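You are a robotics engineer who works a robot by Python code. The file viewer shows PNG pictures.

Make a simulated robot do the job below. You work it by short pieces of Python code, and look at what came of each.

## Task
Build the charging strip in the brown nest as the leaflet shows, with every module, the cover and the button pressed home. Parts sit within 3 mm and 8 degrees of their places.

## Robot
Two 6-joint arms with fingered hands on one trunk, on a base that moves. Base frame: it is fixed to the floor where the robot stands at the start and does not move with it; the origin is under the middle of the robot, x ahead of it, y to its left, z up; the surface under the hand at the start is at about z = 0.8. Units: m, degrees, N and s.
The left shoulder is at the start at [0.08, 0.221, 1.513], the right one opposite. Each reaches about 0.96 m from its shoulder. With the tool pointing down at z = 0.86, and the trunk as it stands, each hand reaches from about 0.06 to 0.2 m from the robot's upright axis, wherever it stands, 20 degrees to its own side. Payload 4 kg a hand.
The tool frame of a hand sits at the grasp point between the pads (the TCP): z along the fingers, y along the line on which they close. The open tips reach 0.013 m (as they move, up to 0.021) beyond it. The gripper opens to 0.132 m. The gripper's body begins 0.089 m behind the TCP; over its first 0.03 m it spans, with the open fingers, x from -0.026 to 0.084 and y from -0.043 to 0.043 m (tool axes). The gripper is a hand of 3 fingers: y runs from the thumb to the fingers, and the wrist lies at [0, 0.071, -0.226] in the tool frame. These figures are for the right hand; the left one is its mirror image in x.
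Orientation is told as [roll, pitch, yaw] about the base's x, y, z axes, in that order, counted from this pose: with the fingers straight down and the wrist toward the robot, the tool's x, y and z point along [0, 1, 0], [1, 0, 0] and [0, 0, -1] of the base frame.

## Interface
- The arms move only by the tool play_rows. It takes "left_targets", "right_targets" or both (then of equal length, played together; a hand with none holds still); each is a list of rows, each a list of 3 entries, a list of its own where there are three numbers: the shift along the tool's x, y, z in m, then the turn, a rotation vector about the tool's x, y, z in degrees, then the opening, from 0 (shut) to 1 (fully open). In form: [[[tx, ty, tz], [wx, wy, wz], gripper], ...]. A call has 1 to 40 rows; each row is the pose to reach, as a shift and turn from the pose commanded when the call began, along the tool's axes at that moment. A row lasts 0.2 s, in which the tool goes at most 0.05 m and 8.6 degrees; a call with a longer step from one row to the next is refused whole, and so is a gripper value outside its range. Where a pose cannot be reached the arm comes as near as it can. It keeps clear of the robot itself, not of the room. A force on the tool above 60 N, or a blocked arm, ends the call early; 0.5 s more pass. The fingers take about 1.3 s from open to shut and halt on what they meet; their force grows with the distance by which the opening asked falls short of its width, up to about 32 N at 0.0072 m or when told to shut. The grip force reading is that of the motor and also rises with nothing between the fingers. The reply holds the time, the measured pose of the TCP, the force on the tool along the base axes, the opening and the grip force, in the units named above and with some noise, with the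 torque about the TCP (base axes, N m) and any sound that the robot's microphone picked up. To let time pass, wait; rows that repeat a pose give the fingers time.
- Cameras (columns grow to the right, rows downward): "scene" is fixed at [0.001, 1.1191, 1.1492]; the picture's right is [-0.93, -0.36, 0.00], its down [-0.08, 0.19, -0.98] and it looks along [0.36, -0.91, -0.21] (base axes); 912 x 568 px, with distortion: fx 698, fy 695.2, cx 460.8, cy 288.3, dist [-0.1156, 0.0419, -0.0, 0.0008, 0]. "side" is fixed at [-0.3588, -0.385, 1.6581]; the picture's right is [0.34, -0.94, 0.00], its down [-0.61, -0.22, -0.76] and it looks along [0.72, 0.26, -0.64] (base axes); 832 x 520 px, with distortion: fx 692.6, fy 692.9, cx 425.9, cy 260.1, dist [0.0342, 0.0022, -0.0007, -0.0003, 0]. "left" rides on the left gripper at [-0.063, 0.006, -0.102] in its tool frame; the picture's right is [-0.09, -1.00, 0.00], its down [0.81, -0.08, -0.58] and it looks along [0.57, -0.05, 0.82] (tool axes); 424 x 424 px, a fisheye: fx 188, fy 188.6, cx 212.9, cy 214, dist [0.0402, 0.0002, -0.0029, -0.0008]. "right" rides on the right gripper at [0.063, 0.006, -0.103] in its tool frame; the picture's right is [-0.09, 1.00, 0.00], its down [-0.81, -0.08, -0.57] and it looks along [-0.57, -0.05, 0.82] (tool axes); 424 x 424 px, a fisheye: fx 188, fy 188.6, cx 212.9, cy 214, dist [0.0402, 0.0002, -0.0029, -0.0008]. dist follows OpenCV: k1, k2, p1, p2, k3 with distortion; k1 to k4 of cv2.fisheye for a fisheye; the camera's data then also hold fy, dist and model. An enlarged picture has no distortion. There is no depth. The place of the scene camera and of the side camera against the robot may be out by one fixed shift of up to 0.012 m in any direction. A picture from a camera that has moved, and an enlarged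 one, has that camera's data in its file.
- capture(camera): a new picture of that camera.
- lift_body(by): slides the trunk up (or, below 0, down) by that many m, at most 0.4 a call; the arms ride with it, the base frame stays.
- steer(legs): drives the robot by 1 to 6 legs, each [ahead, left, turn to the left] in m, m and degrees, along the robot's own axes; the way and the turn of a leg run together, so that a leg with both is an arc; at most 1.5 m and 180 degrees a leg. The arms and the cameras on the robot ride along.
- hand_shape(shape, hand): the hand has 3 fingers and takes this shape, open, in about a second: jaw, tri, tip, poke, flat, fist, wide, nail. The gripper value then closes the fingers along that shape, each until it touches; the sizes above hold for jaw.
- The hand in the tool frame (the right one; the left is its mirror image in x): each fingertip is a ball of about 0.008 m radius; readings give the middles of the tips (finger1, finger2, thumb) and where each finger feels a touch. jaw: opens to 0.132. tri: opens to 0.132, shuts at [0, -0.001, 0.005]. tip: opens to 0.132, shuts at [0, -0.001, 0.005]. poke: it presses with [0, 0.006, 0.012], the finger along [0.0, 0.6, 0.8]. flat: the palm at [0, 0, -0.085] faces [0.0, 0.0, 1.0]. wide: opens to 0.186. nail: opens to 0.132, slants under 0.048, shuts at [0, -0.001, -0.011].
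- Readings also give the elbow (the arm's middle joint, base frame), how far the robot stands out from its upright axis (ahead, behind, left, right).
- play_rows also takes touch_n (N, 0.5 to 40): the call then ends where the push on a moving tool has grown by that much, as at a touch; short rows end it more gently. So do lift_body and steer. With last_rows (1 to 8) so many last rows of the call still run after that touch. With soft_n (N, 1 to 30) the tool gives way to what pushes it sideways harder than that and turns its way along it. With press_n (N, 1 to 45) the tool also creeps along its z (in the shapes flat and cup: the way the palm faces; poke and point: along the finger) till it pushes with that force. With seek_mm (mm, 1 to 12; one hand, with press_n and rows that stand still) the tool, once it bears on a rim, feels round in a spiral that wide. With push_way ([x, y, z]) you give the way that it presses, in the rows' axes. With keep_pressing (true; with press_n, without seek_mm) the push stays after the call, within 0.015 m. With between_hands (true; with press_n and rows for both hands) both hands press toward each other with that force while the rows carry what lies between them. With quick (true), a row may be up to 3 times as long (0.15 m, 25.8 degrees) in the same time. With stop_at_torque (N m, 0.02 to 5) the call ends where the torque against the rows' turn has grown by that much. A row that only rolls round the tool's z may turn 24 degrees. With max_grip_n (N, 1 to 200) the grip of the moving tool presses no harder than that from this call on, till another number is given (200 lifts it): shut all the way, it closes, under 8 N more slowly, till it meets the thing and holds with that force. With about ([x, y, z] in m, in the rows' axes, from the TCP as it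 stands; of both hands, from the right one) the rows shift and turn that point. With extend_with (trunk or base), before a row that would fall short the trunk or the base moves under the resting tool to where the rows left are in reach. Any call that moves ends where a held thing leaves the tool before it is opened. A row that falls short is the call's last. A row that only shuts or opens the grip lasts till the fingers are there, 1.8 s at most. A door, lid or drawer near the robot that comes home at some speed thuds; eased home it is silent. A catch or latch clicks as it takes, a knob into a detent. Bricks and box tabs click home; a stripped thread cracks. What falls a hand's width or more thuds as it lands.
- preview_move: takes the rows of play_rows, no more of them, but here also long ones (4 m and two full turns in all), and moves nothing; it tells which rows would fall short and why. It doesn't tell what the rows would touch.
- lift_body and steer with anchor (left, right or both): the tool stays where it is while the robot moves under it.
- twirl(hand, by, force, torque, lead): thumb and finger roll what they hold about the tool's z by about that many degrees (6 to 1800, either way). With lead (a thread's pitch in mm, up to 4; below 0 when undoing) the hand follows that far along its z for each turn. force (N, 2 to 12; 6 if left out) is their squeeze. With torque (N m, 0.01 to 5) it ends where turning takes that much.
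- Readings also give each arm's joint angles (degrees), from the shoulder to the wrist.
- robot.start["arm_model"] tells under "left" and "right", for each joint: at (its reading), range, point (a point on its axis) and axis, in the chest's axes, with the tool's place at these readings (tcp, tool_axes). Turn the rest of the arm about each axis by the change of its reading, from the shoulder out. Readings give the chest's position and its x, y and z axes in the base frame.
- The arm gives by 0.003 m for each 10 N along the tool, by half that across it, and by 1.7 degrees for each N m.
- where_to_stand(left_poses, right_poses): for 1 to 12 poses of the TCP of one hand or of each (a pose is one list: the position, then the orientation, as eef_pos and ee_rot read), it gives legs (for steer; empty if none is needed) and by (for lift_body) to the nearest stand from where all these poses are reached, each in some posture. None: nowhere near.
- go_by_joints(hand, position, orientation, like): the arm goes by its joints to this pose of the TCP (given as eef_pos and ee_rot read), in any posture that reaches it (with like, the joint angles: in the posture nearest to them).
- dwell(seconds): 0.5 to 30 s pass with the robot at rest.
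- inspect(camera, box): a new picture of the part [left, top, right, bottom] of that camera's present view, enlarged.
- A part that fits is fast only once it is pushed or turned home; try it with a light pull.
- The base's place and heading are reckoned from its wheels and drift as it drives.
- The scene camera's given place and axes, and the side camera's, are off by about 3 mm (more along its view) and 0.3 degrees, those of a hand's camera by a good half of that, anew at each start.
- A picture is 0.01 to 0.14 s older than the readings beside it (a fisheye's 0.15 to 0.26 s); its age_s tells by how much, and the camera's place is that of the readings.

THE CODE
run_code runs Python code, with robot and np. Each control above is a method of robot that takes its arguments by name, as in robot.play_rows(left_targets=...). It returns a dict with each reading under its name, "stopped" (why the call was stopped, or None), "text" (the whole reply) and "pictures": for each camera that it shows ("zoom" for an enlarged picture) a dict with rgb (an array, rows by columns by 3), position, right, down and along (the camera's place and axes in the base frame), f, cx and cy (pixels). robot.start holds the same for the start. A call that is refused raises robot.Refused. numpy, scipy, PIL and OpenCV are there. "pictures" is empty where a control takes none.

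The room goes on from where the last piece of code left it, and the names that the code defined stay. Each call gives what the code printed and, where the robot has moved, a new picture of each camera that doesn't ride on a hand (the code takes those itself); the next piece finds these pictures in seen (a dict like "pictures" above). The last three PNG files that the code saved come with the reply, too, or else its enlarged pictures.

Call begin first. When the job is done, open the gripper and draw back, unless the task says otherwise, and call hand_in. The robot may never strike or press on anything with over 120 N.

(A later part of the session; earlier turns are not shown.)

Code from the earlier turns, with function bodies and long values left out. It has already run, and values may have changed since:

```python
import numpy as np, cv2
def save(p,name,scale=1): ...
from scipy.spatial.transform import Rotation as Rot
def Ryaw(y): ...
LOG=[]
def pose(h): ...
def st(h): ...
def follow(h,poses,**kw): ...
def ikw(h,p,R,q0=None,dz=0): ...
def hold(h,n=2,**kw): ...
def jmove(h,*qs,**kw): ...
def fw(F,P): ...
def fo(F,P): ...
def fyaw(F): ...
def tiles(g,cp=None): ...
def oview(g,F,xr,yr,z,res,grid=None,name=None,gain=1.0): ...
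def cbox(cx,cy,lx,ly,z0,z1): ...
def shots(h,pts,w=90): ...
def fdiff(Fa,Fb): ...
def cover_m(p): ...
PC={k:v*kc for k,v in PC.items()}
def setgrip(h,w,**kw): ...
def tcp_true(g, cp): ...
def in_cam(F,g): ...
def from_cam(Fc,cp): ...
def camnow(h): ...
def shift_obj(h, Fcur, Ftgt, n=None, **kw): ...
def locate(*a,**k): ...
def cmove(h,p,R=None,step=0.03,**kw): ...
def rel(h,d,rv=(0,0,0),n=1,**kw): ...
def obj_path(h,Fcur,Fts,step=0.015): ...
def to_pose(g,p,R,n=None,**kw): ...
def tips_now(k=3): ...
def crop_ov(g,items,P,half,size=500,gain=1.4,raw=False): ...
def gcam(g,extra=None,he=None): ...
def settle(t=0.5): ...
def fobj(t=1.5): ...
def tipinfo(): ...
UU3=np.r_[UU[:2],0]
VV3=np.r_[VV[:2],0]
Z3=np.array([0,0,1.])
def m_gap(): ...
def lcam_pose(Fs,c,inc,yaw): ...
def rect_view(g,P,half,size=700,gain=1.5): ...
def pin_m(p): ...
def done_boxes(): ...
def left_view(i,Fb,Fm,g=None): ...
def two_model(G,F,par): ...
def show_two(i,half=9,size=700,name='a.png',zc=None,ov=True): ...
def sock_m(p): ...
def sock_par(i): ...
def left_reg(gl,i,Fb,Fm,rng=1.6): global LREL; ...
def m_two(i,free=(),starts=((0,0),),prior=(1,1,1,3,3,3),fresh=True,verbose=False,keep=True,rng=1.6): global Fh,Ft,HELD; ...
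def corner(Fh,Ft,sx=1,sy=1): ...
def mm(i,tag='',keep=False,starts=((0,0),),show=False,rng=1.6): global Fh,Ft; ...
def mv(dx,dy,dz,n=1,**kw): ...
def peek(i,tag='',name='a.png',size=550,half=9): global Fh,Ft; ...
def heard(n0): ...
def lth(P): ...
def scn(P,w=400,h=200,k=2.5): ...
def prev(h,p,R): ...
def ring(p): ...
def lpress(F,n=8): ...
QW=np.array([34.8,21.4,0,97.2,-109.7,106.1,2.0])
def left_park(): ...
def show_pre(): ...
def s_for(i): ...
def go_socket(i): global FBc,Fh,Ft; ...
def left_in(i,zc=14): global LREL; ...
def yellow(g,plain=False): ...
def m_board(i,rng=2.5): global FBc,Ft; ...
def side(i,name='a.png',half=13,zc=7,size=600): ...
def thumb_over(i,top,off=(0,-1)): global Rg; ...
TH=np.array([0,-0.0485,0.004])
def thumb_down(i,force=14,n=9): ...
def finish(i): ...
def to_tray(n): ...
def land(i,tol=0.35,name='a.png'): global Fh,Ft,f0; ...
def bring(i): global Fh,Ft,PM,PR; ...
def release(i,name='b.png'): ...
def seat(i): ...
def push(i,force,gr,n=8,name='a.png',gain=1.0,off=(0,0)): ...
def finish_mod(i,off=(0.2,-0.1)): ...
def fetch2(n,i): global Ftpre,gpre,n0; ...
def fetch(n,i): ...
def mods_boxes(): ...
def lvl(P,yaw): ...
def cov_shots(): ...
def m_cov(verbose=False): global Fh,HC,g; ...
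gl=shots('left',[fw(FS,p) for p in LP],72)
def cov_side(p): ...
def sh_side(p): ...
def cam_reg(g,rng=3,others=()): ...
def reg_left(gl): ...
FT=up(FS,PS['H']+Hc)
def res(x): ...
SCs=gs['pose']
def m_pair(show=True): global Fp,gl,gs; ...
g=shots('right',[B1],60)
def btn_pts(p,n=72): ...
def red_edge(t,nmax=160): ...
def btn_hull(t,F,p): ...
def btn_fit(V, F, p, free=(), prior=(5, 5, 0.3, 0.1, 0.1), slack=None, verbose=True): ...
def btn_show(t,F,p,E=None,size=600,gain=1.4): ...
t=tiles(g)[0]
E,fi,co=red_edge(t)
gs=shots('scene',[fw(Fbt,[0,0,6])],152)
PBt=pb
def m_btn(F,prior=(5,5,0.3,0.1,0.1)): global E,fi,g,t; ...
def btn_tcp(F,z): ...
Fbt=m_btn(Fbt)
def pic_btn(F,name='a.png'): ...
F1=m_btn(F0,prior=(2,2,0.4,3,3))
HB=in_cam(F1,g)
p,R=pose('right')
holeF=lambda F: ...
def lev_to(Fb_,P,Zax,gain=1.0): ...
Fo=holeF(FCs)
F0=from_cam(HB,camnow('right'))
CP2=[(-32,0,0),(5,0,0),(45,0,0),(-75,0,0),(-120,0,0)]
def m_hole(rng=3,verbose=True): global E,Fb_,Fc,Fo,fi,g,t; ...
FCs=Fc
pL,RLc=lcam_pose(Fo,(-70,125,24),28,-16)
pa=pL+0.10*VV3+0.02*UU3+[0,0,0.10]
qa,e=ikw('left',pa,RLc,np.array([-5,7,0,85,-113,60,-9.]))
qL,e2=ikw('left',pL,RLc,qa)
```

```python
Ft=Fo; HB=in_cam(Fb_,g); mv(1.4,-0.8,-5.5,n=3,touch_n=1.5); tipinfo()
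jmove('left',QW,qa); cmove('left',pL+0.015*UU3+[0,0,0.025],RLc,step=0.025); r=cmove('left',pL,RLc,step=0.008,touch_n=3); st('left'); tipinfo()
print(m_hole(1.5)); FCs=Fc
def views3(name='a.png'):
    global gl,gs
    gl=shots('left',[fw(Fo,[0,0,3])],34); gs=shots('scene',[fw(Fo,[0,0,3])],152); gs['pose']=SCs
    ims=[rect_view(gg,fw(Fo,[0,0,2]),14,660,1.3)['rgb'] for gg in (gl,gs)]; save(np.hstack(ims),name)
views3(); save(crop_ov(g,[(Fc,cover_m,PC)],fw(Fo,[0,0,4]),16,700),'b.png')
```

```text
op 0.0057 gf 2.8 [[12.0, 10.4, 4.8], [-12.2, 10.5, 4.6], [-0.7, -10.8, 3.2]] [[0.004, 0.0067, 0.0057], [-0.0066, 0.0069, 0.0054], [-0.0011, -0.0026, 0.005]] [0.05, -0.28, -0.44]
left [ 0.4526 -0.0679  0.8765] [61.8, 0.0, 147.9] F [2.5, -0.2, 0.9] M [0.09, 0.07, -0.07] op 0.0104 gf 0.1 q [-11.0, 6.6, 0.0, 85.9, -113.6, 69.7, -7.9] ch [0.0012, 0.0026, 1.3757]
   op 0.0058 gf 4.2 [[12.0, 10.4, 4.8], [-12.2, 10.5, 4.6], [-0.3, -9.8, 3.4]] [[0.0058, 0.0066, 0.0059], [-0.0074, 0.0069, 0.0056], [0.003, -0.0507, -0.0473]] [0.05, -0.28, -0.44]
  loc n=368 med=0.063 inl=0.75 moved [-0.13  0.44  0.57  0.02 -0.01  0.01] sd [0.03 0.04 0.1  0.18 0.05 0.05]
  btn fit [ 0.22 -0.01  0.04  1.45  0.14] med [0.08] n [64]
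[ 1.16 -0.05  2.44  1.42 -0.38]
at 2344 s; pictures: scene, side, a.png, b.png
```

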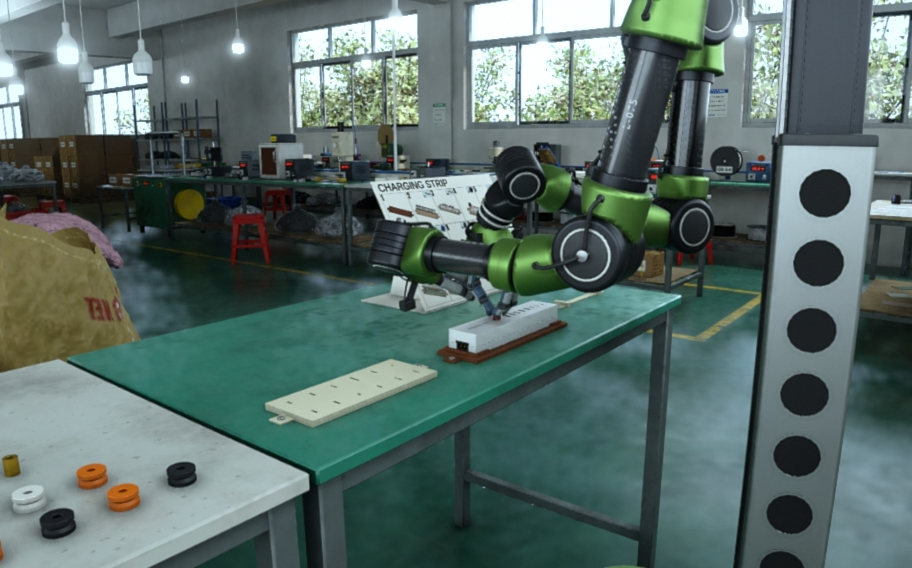

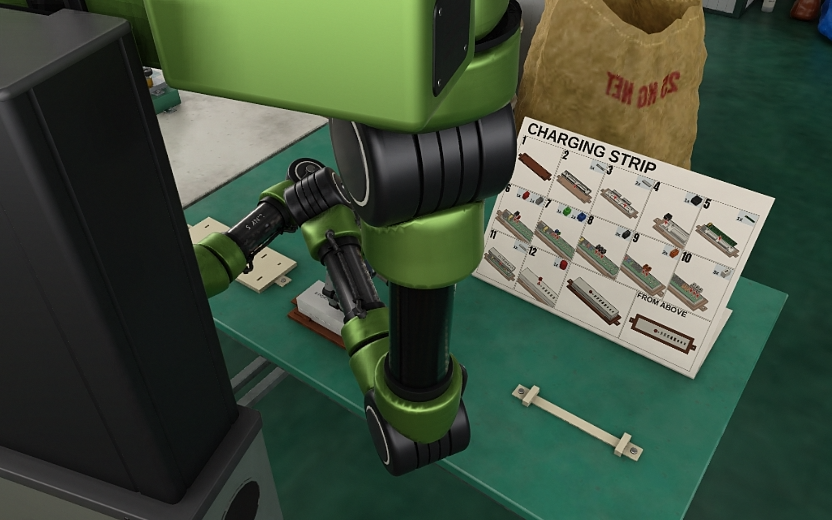

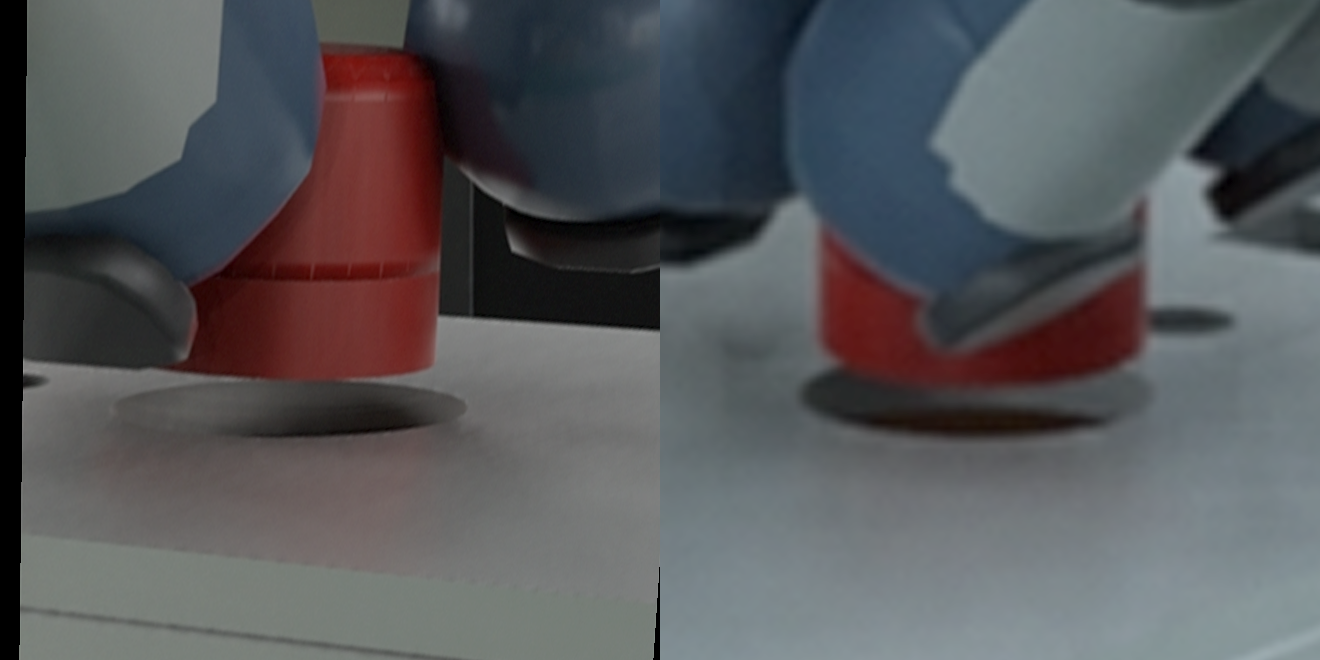

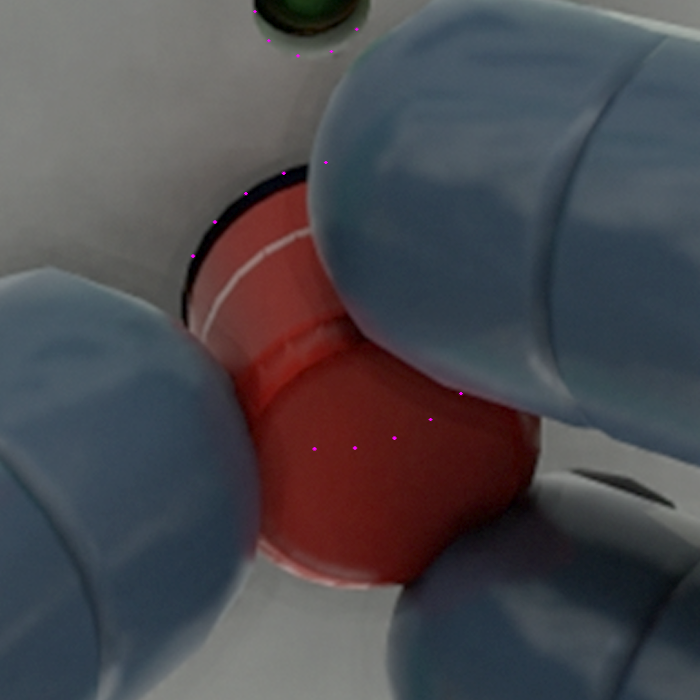

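```python
rel('left',0.010*UU3,n=3); st('left'); settle(0.5); tipinfo(); print(m_hole(1.5)); FCs=Fc; views3()
print(fo(Fo,gcam(gl)[0]).round(0))
```

```text
left [ 0.4603 -0.0711  0.8762] [62.0, 0.1, 148.0] F [0.2, -0.1, -0.6] M [-0.01, -0.01, 0.01] op 0.0105 gf 0.0 q [-11.1, 8.0, 0.0, 84.0, -113.4, 69.3, -8.4] ch [0.0013, 0.0025, 1.3757]
   op 0.0055 gf 4.1 [[12.0, 10.4, 4.8], [-12.2, 10.5, 4.6], [-0.3, -9.8, 3.4]] [[0.0051, 0.0076, 0.0057], [-0.0077, 0.0065, 0.0057], [-0.0013, -0.0035, 0.0047]] [0.13, 0.23, -0.05]
  loc n=368 med=0.073 inl=0.74 moved [ 0.11  0.1  -0.03 -0.   -0.04  0.01] sd [0.03 0.04 0.1  0.18 0.05 0.06]
  btn fit [0.1  0.26 0.05 2.37 0.38] med [0.177] n [78]
[ 1.13  0.56  2.74  1.74 -1.24]
[-68. 137.  22.]
at 2347 s; pictures: scene, side, a.png
```

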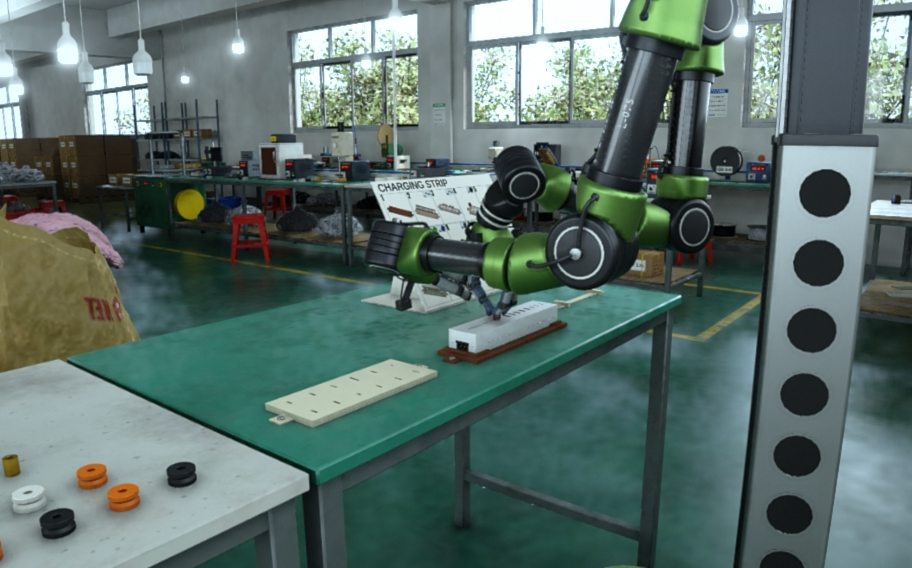

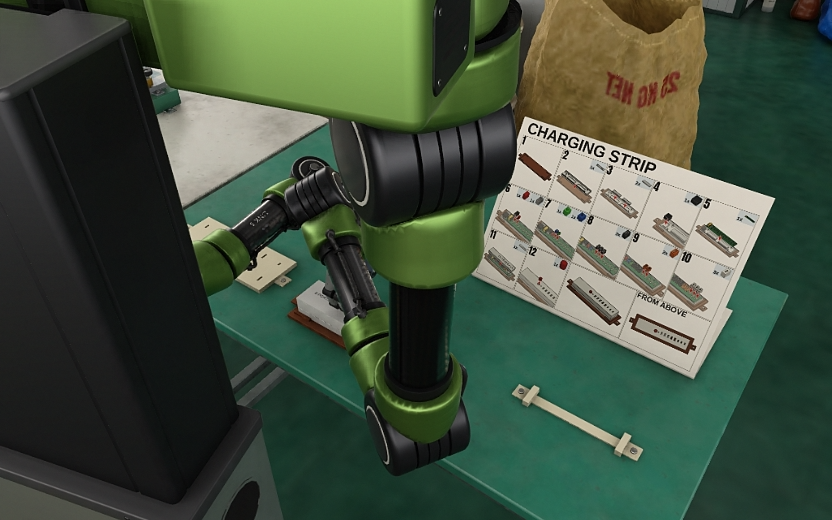

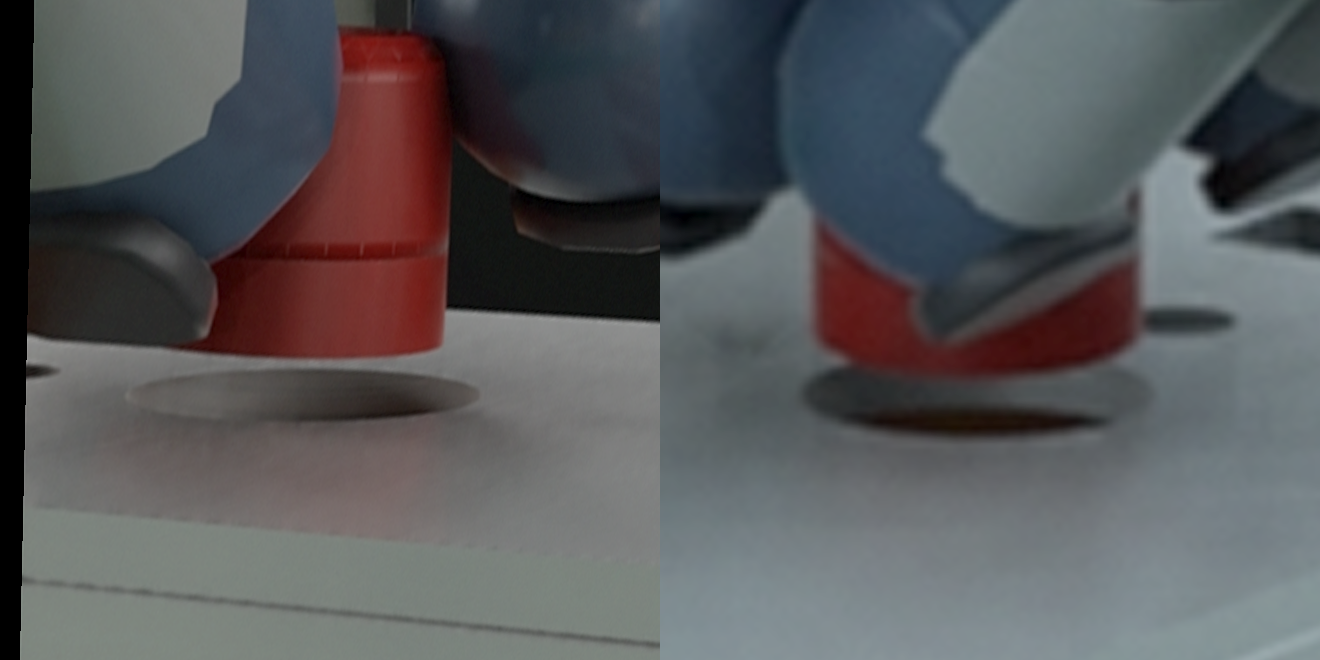

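```python
mv(-0.84,-0.72,-1.5,n=3); settle(0.6); views3(); tipinfo()
```

```text
op 0.0055 gf 3.3 [[12.0, 10.4, 4.8], [-12.2, 10.5, 4.6], [-0.3, -9.8, 3.4]] [[0.0062, 0.0071, 0.0057], [-0.0072, 0.007, 0.0053], [-0.0009, -0.0029, 0.0045]] [0.05, 0.08, -0.01]
at 2348 s; pictures: scene, side, a.png
```

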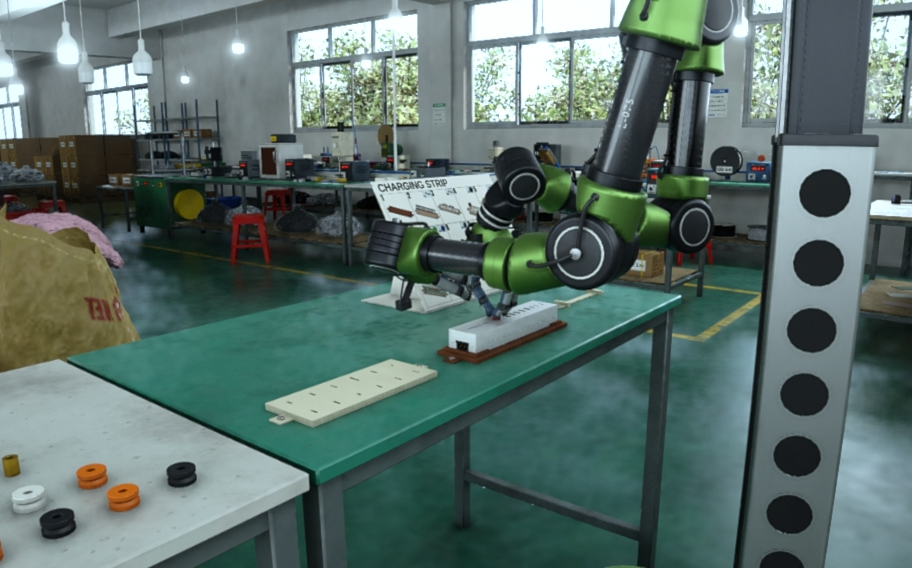

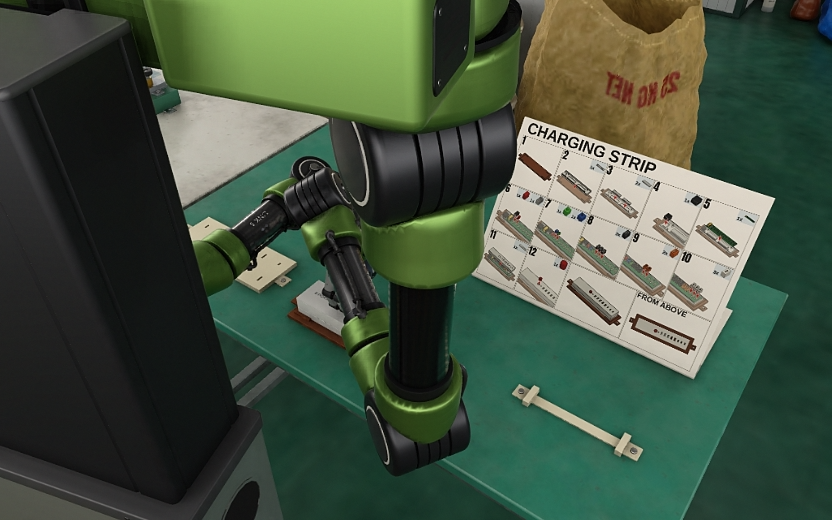

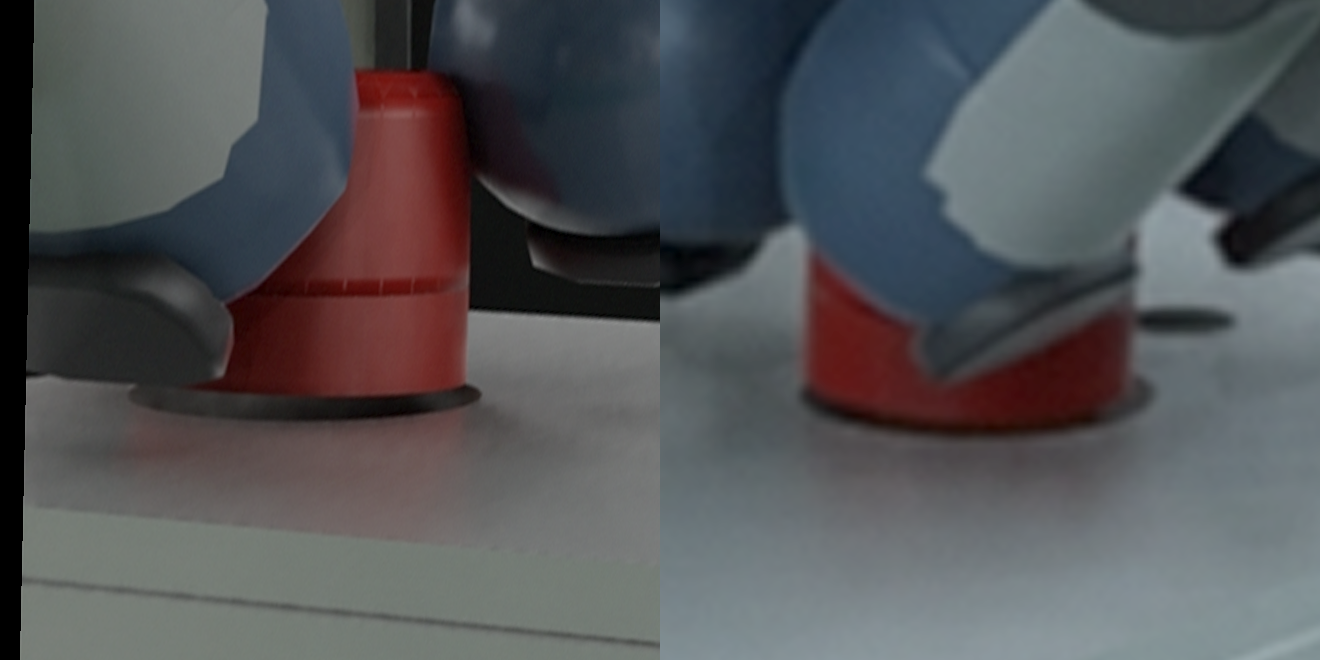

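```python
n0=len(LOG); mv(0,-0.45,-0.6,n=2); mv(0,0,-1.9,n=4,touch_n=1.5); print(fobj(0.8)); views3(); tipinfo(); print(heard(n0))
```

```text
[-0.11  0.23 -0.11]
   op 0.0055 gf 2.2 [[12.0, 10.4, 4.8], [-12.2, 10.5, 4.6], [-0.3, -9.8, 3.4]] [[0.0063, 0.0066, 0.0066], [-0.0071, 0.0071, 0.006], [-0.0013, -0.0032, 0.0053]] [0.25, 0.04, -0.11]
[]
at 2351 s; pictures: scene, side, a.png
```

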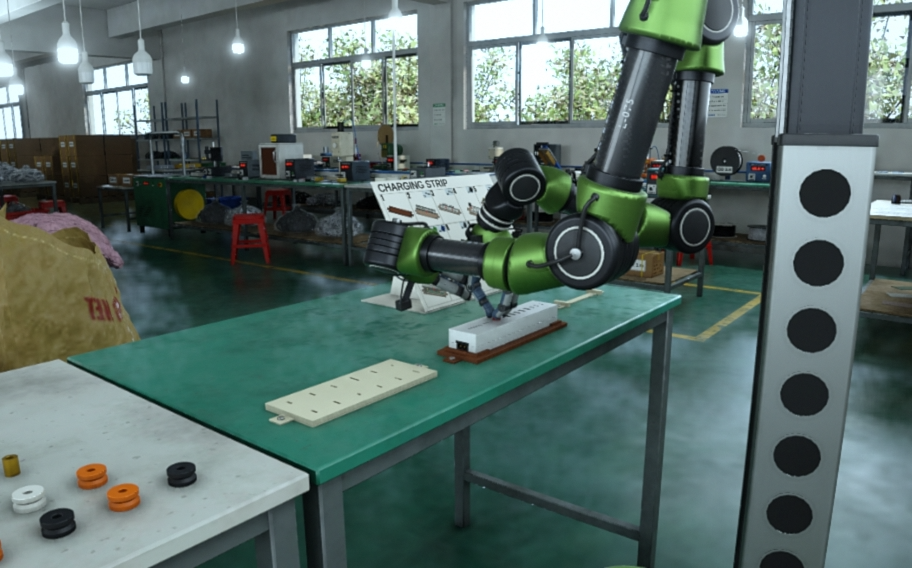

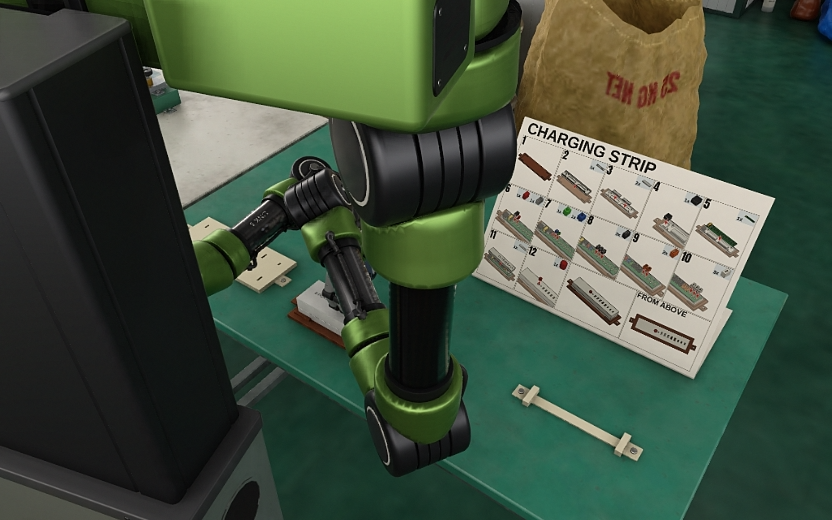

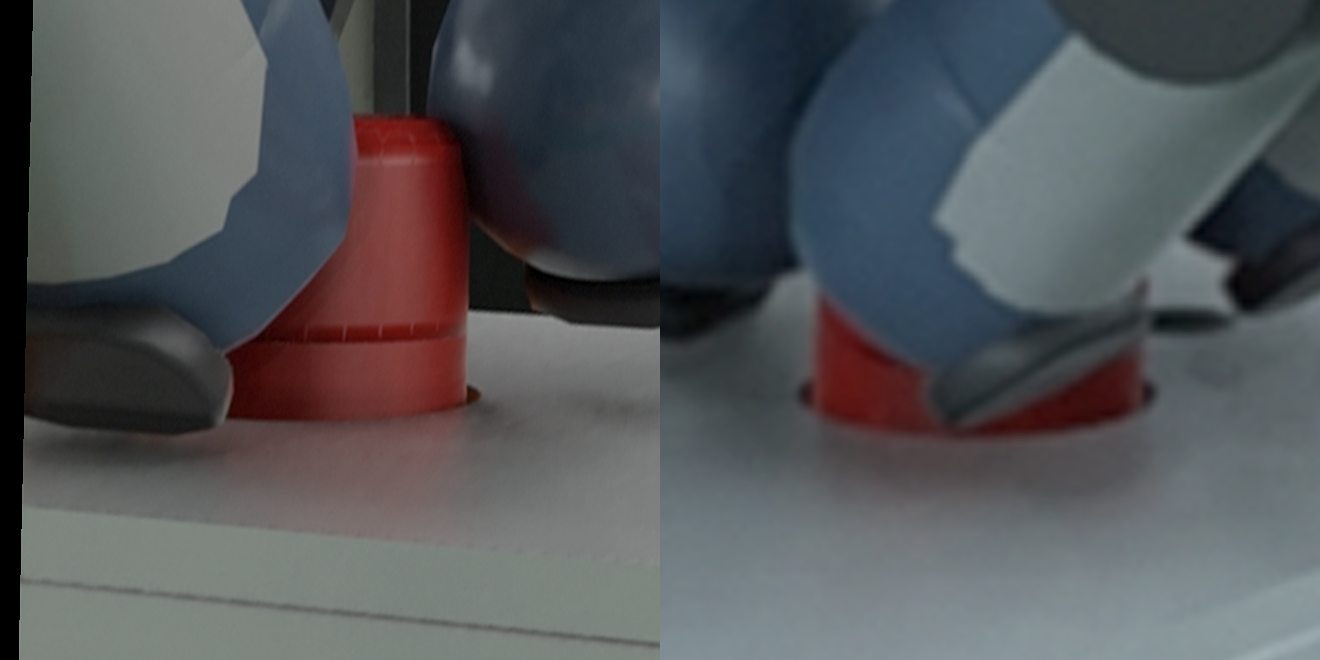

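```python
mv(0,0,-1.0,n=3,touch_n=1.5); print(fobj(0.6)); views3('b.png')
setgrip('right',0.010,max_grip_n=4); setgrip('right',0.014); tipinfo(); views3(); print(heard(n0))
```

```text
[-0.24  0.27  0.88]
   op 0.0132 gf 0.1 [[11.3, 14.1, 5.6], [-12.0, 14.3, 5.5], [0.1, -14.2, 4.0]] [None, None, [0.0004, -0.0155, 0.014]] [-0.66, 0.61, 2.34]
[]
at 2356 s; pictures: scene, side, b.png, a.png
```

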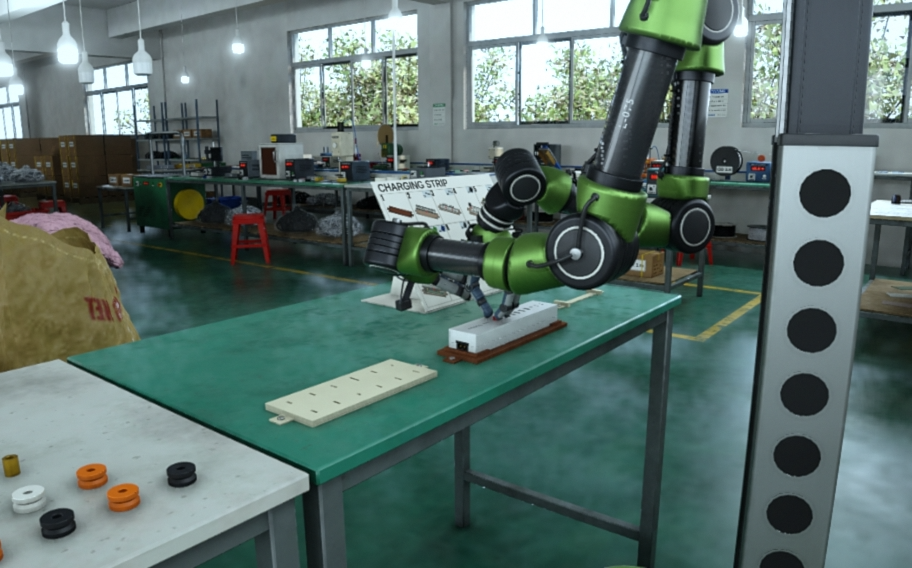

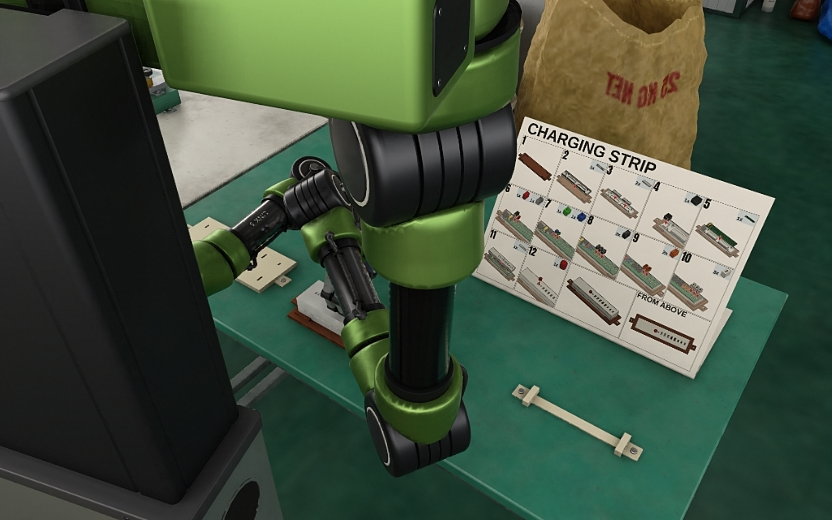

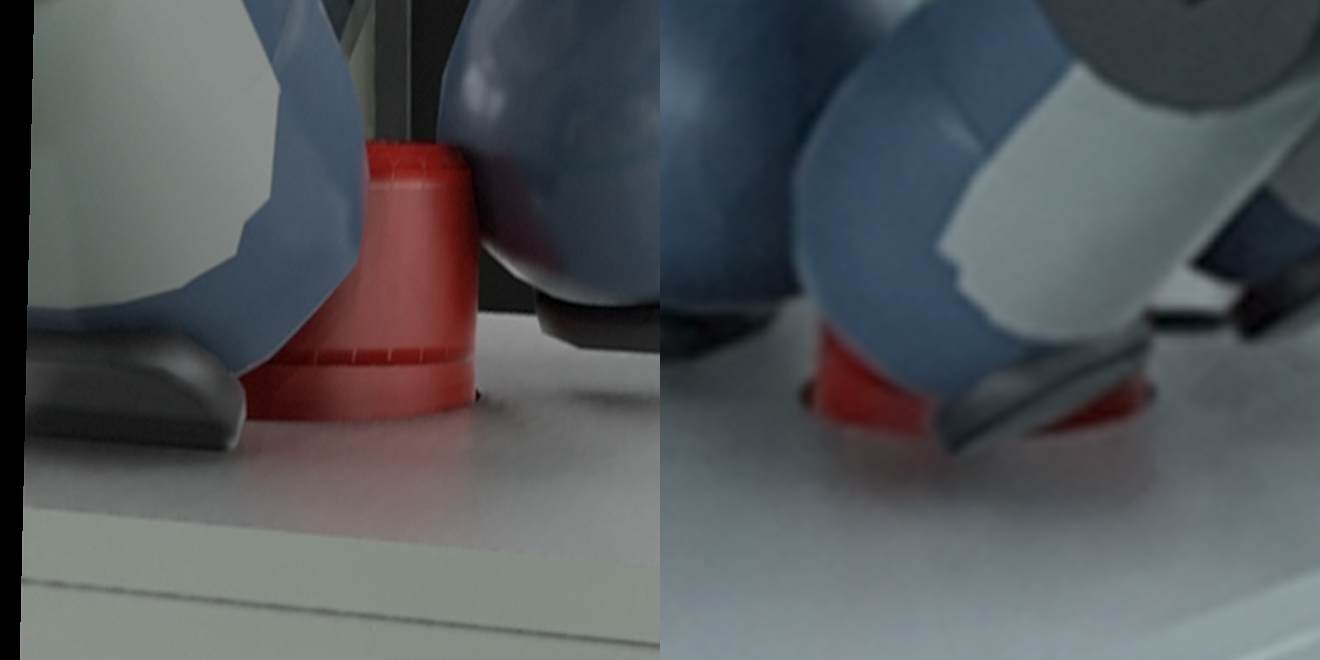

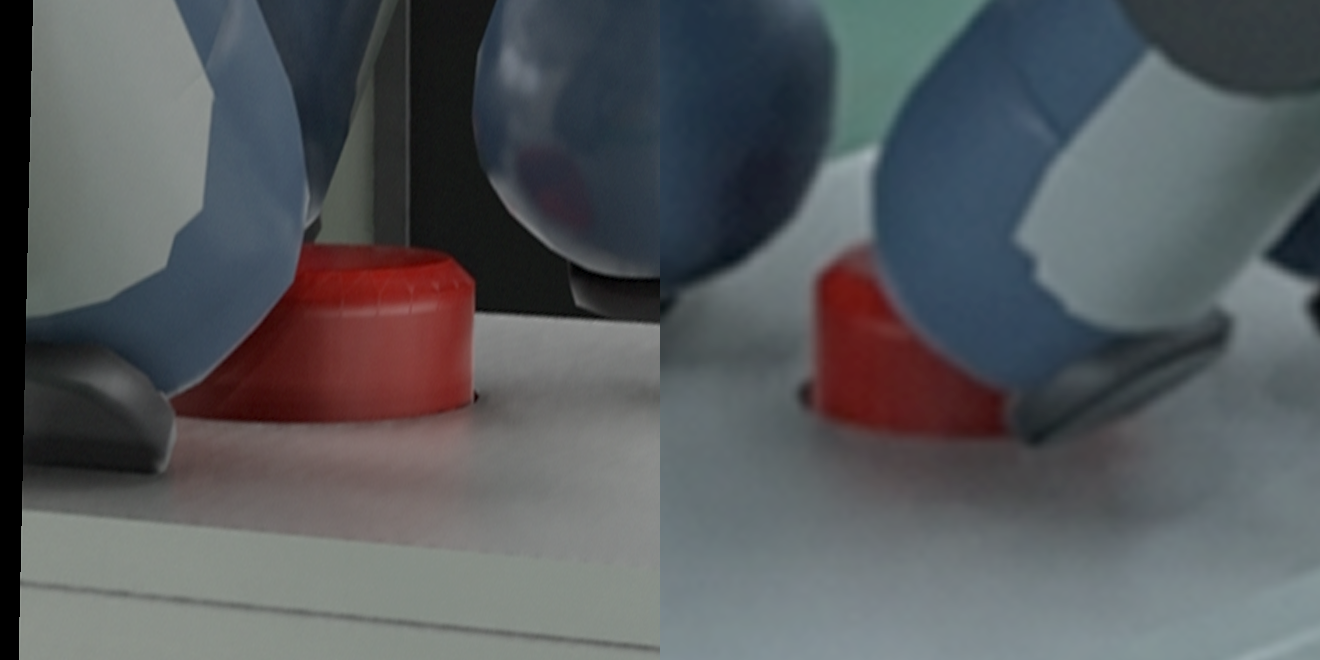

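```python
mv(0,0,6,n=2); mv(0,-3,12,n=2); Rg=Ryaw(fyaw(Fo)+180); p,R=pose('right'); cmove('right',p+Fo[1]@np.array([0,-0.045,0.002]),Rg,step=0.015); setgrip('right',0.08,max_grip_n=200)
P=np.array([0,-6.3,5.8+9.3+5]); cmove('right',fw(Fo,P+[0,0,4])-Rg@TH,Rg,step=0.02)
def m_c():
    global Fc,Fo,FCs,g
    settle(0.5); g=shots('right',[fw(FCs,p) for p in CP2],90); g['tips']=tips_now(); Fc,_=locate('right',FCs,cover_m,PC,None,g=g,rng=2.5,others=[(Fo,[cbox(0,0,17,17,0,7)])],prior=(2,2,2,.25,.25,.5),verbose=True); Fo=holeF(Fc); FCs=Fc
    pt,Rt=tcp_true(g,gcam(g)); print('thumb at',fo(Fo,pt+Rt@TH).round(1))
m_c(); to_pose(g,fw(Fo,P)-Rg@TH,Rg); m_c(); st('right'); st('left')
def views3(name='a.png',half=16,zc=6):
    global gl,gs
    gl=shots('left',[fw(Fo,[0,0,zc])],38); gs=shots('scene',[fw(Fo,[0,0,zc])],152); gs['pose']=SCs
    save(np.hstack([rect_view(gg,fw(Fo,[0,0,zc]),half,660,1.3)['rgb'] for gg in (gl,gs)]),name)
views3()
```

```text
loc n=481 med=0.073 inl=0.81 moved [ 0.52  0.13 -0.72  0.08 -0.   -0.07] sd [0.04 0.06 0.09 0.16 0.05 0.04]
thumb at [-1.5 -5.7 26. ]
  loc n=477 med=0.068 inl=0.82 moved [-0.11 -1.25  0.42  0.13 -0.03  0.01] sd [0.04 0.06 0.09 0.15 0.05 0.04]
thumb at [-0.4 -6.5 19.8]
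right [0.3145 0.023  0.869 ] [0.2, 0.2, 163.2] F [0.7, 0.3, -0.5] M [-0.01, 0.04, 0.02] op 0.0799 gf 0.0 q [-58.0, -8.6, 0.0, 121.1, -39.0, -97.4, -116.2] ch [0.0, 0.0028, 1.3743]
left [ 0.4605 -0.0712  0.8764] [62.0, 0.1, 148.0] F [0.1, 0.3, 0.0] M [0.0, 0.0, 0.01] op 0.0104 gf 0.1 q [-11.1, 8.0, 0.0, 84.0, -113.4, 69.2, -8.4] ch [0.0, 0.0028, 1.3743]
at 2364 s; pictures: scene, side, a.png
```

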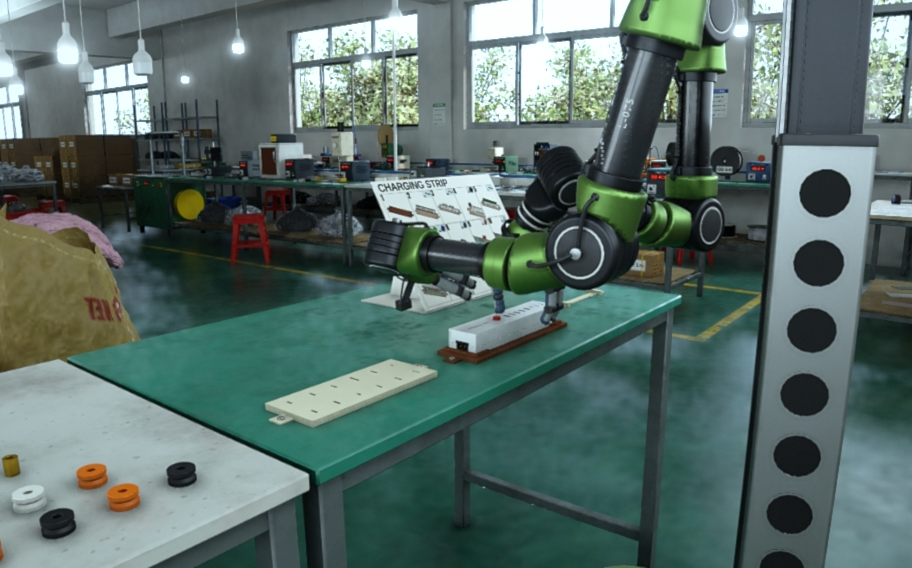

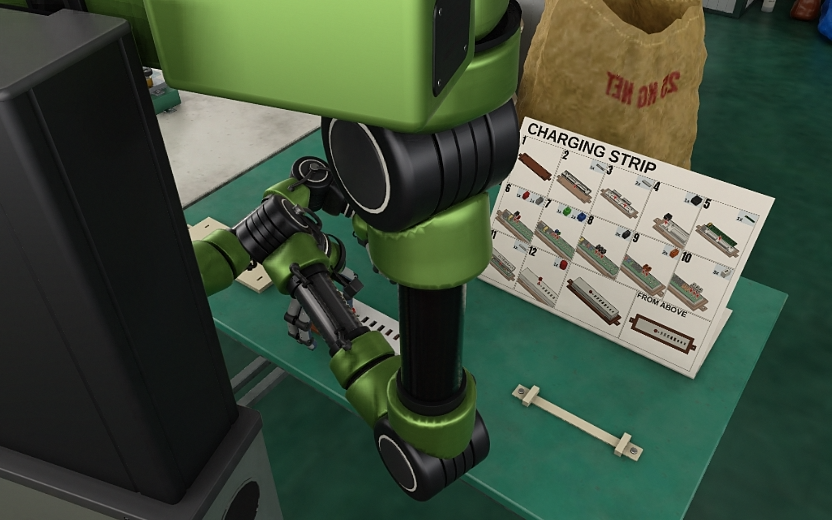

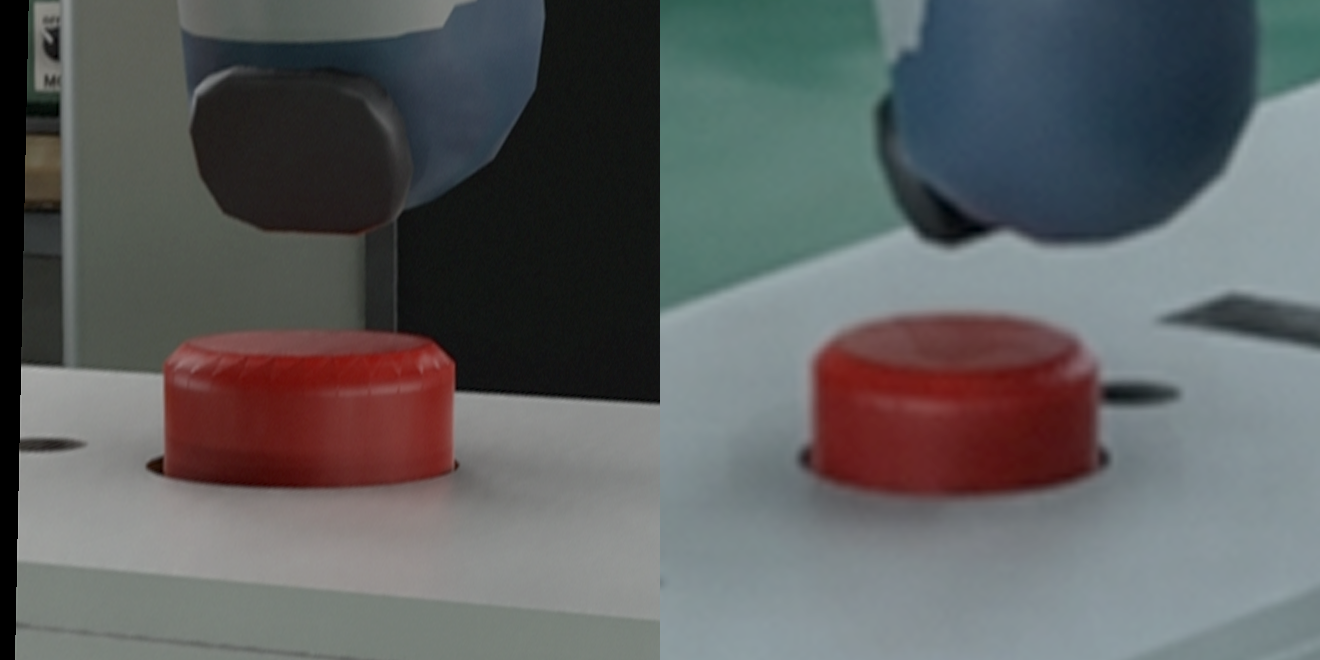

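```python
h_=thumb_down(0,10); views3()
```

```text
STOPPED: stopped in row 7 (right hand): the force on the tool changed by as much as was asked; the commanded pose now lies on the row's line, as far along as the tool go
  >> heard: snap
sank 2.4 F [-1.2, 0.4, 10.6] ['snap']
at 2368 s; pictures: scene, side, a.png
```

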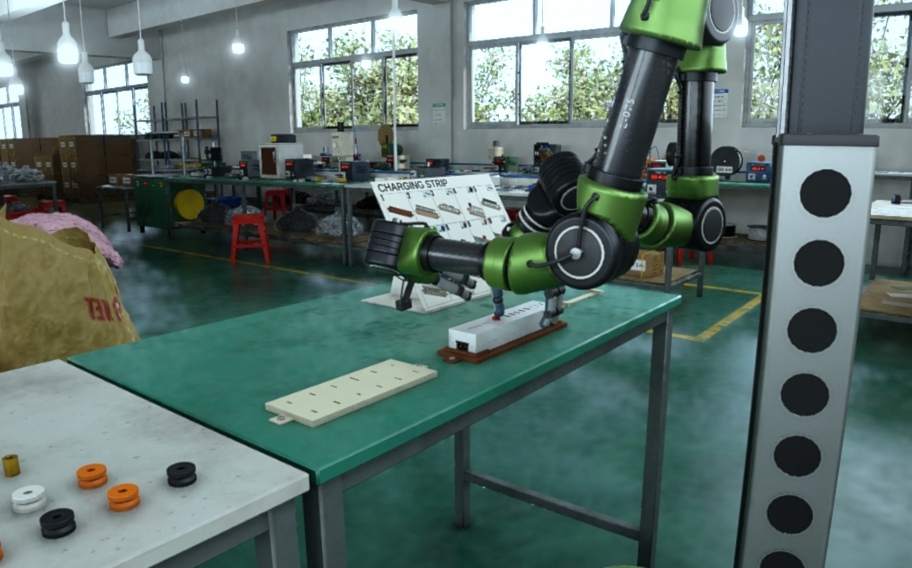

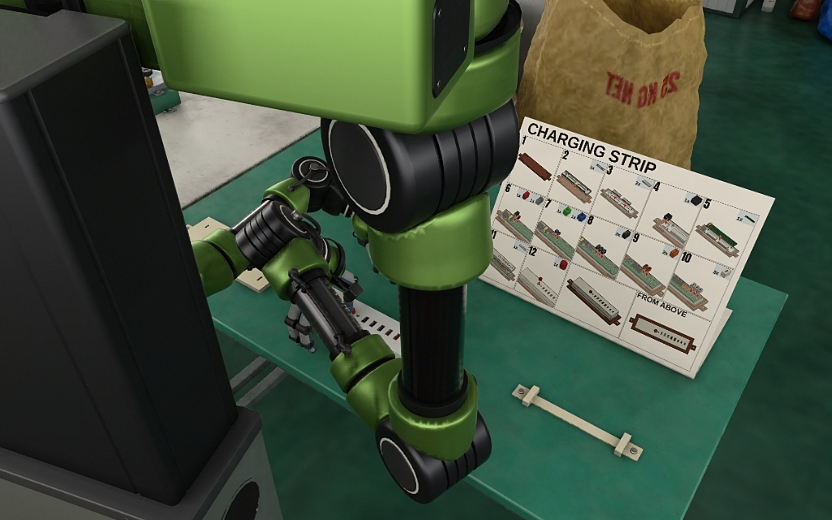

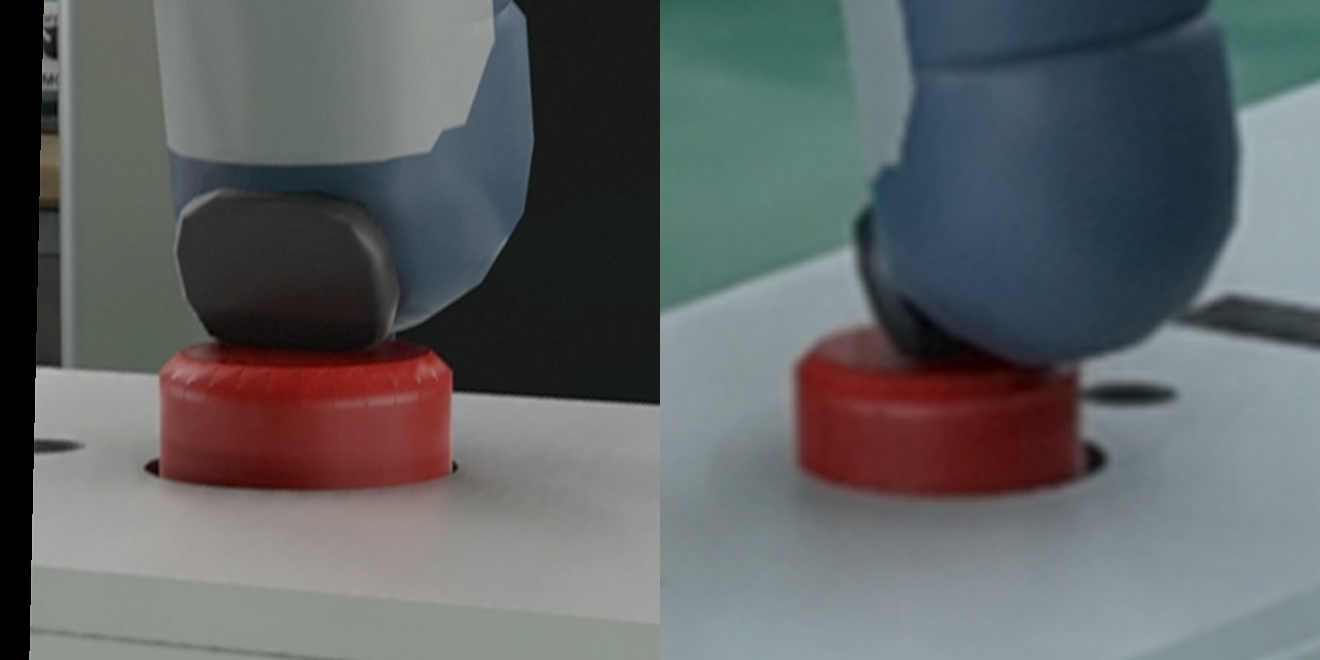

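```python
n0=len(LOG); rel('right',[0,0,0.012],n=3); rel('right',[0,0,0.02],n=2); settle(0.5); views3('a.png'); print(heard(n0))
rel('left',0.02*UU3,n=2); left_park()
cmove('right',fw(FCs,[20,0,75]),Rg); setgrip('right',0.13); settle(0.6)
g=shots('right',[fw(FCs,[x,0,-5]) for x in (-120,-70,-25,15,55,95,130)],80); Fc,_=locate('right',FCs,cover_m,PC,None,g=g,rng=2.5,others=[(Fo,[cbox(0,0,17,17,0,7)])],verbose=True); print('cover vs seat',fdiff(FT,Fc).round(2))
oview(g,Fc,(-160,160),(-50,50),0,0.22,name='b.png',gain=1.4); save(scn(fw(FT,[0,0,-15]),760,380,2),'c.png')
```

```text
[]
  loc n=564 med=0.068 inl=0.79 moved [-0.48  0.09 -1.03 -0.14  0.14  0.04] sd [0.03 0.05 0.07 0.21 0.04 0.04]
cover vs seat [ 0.23 -1.51 -0.25  0.13 -0.11 -0.15]
at 2384 s; pictures: scene, side, a.png, b.png, c.png
```

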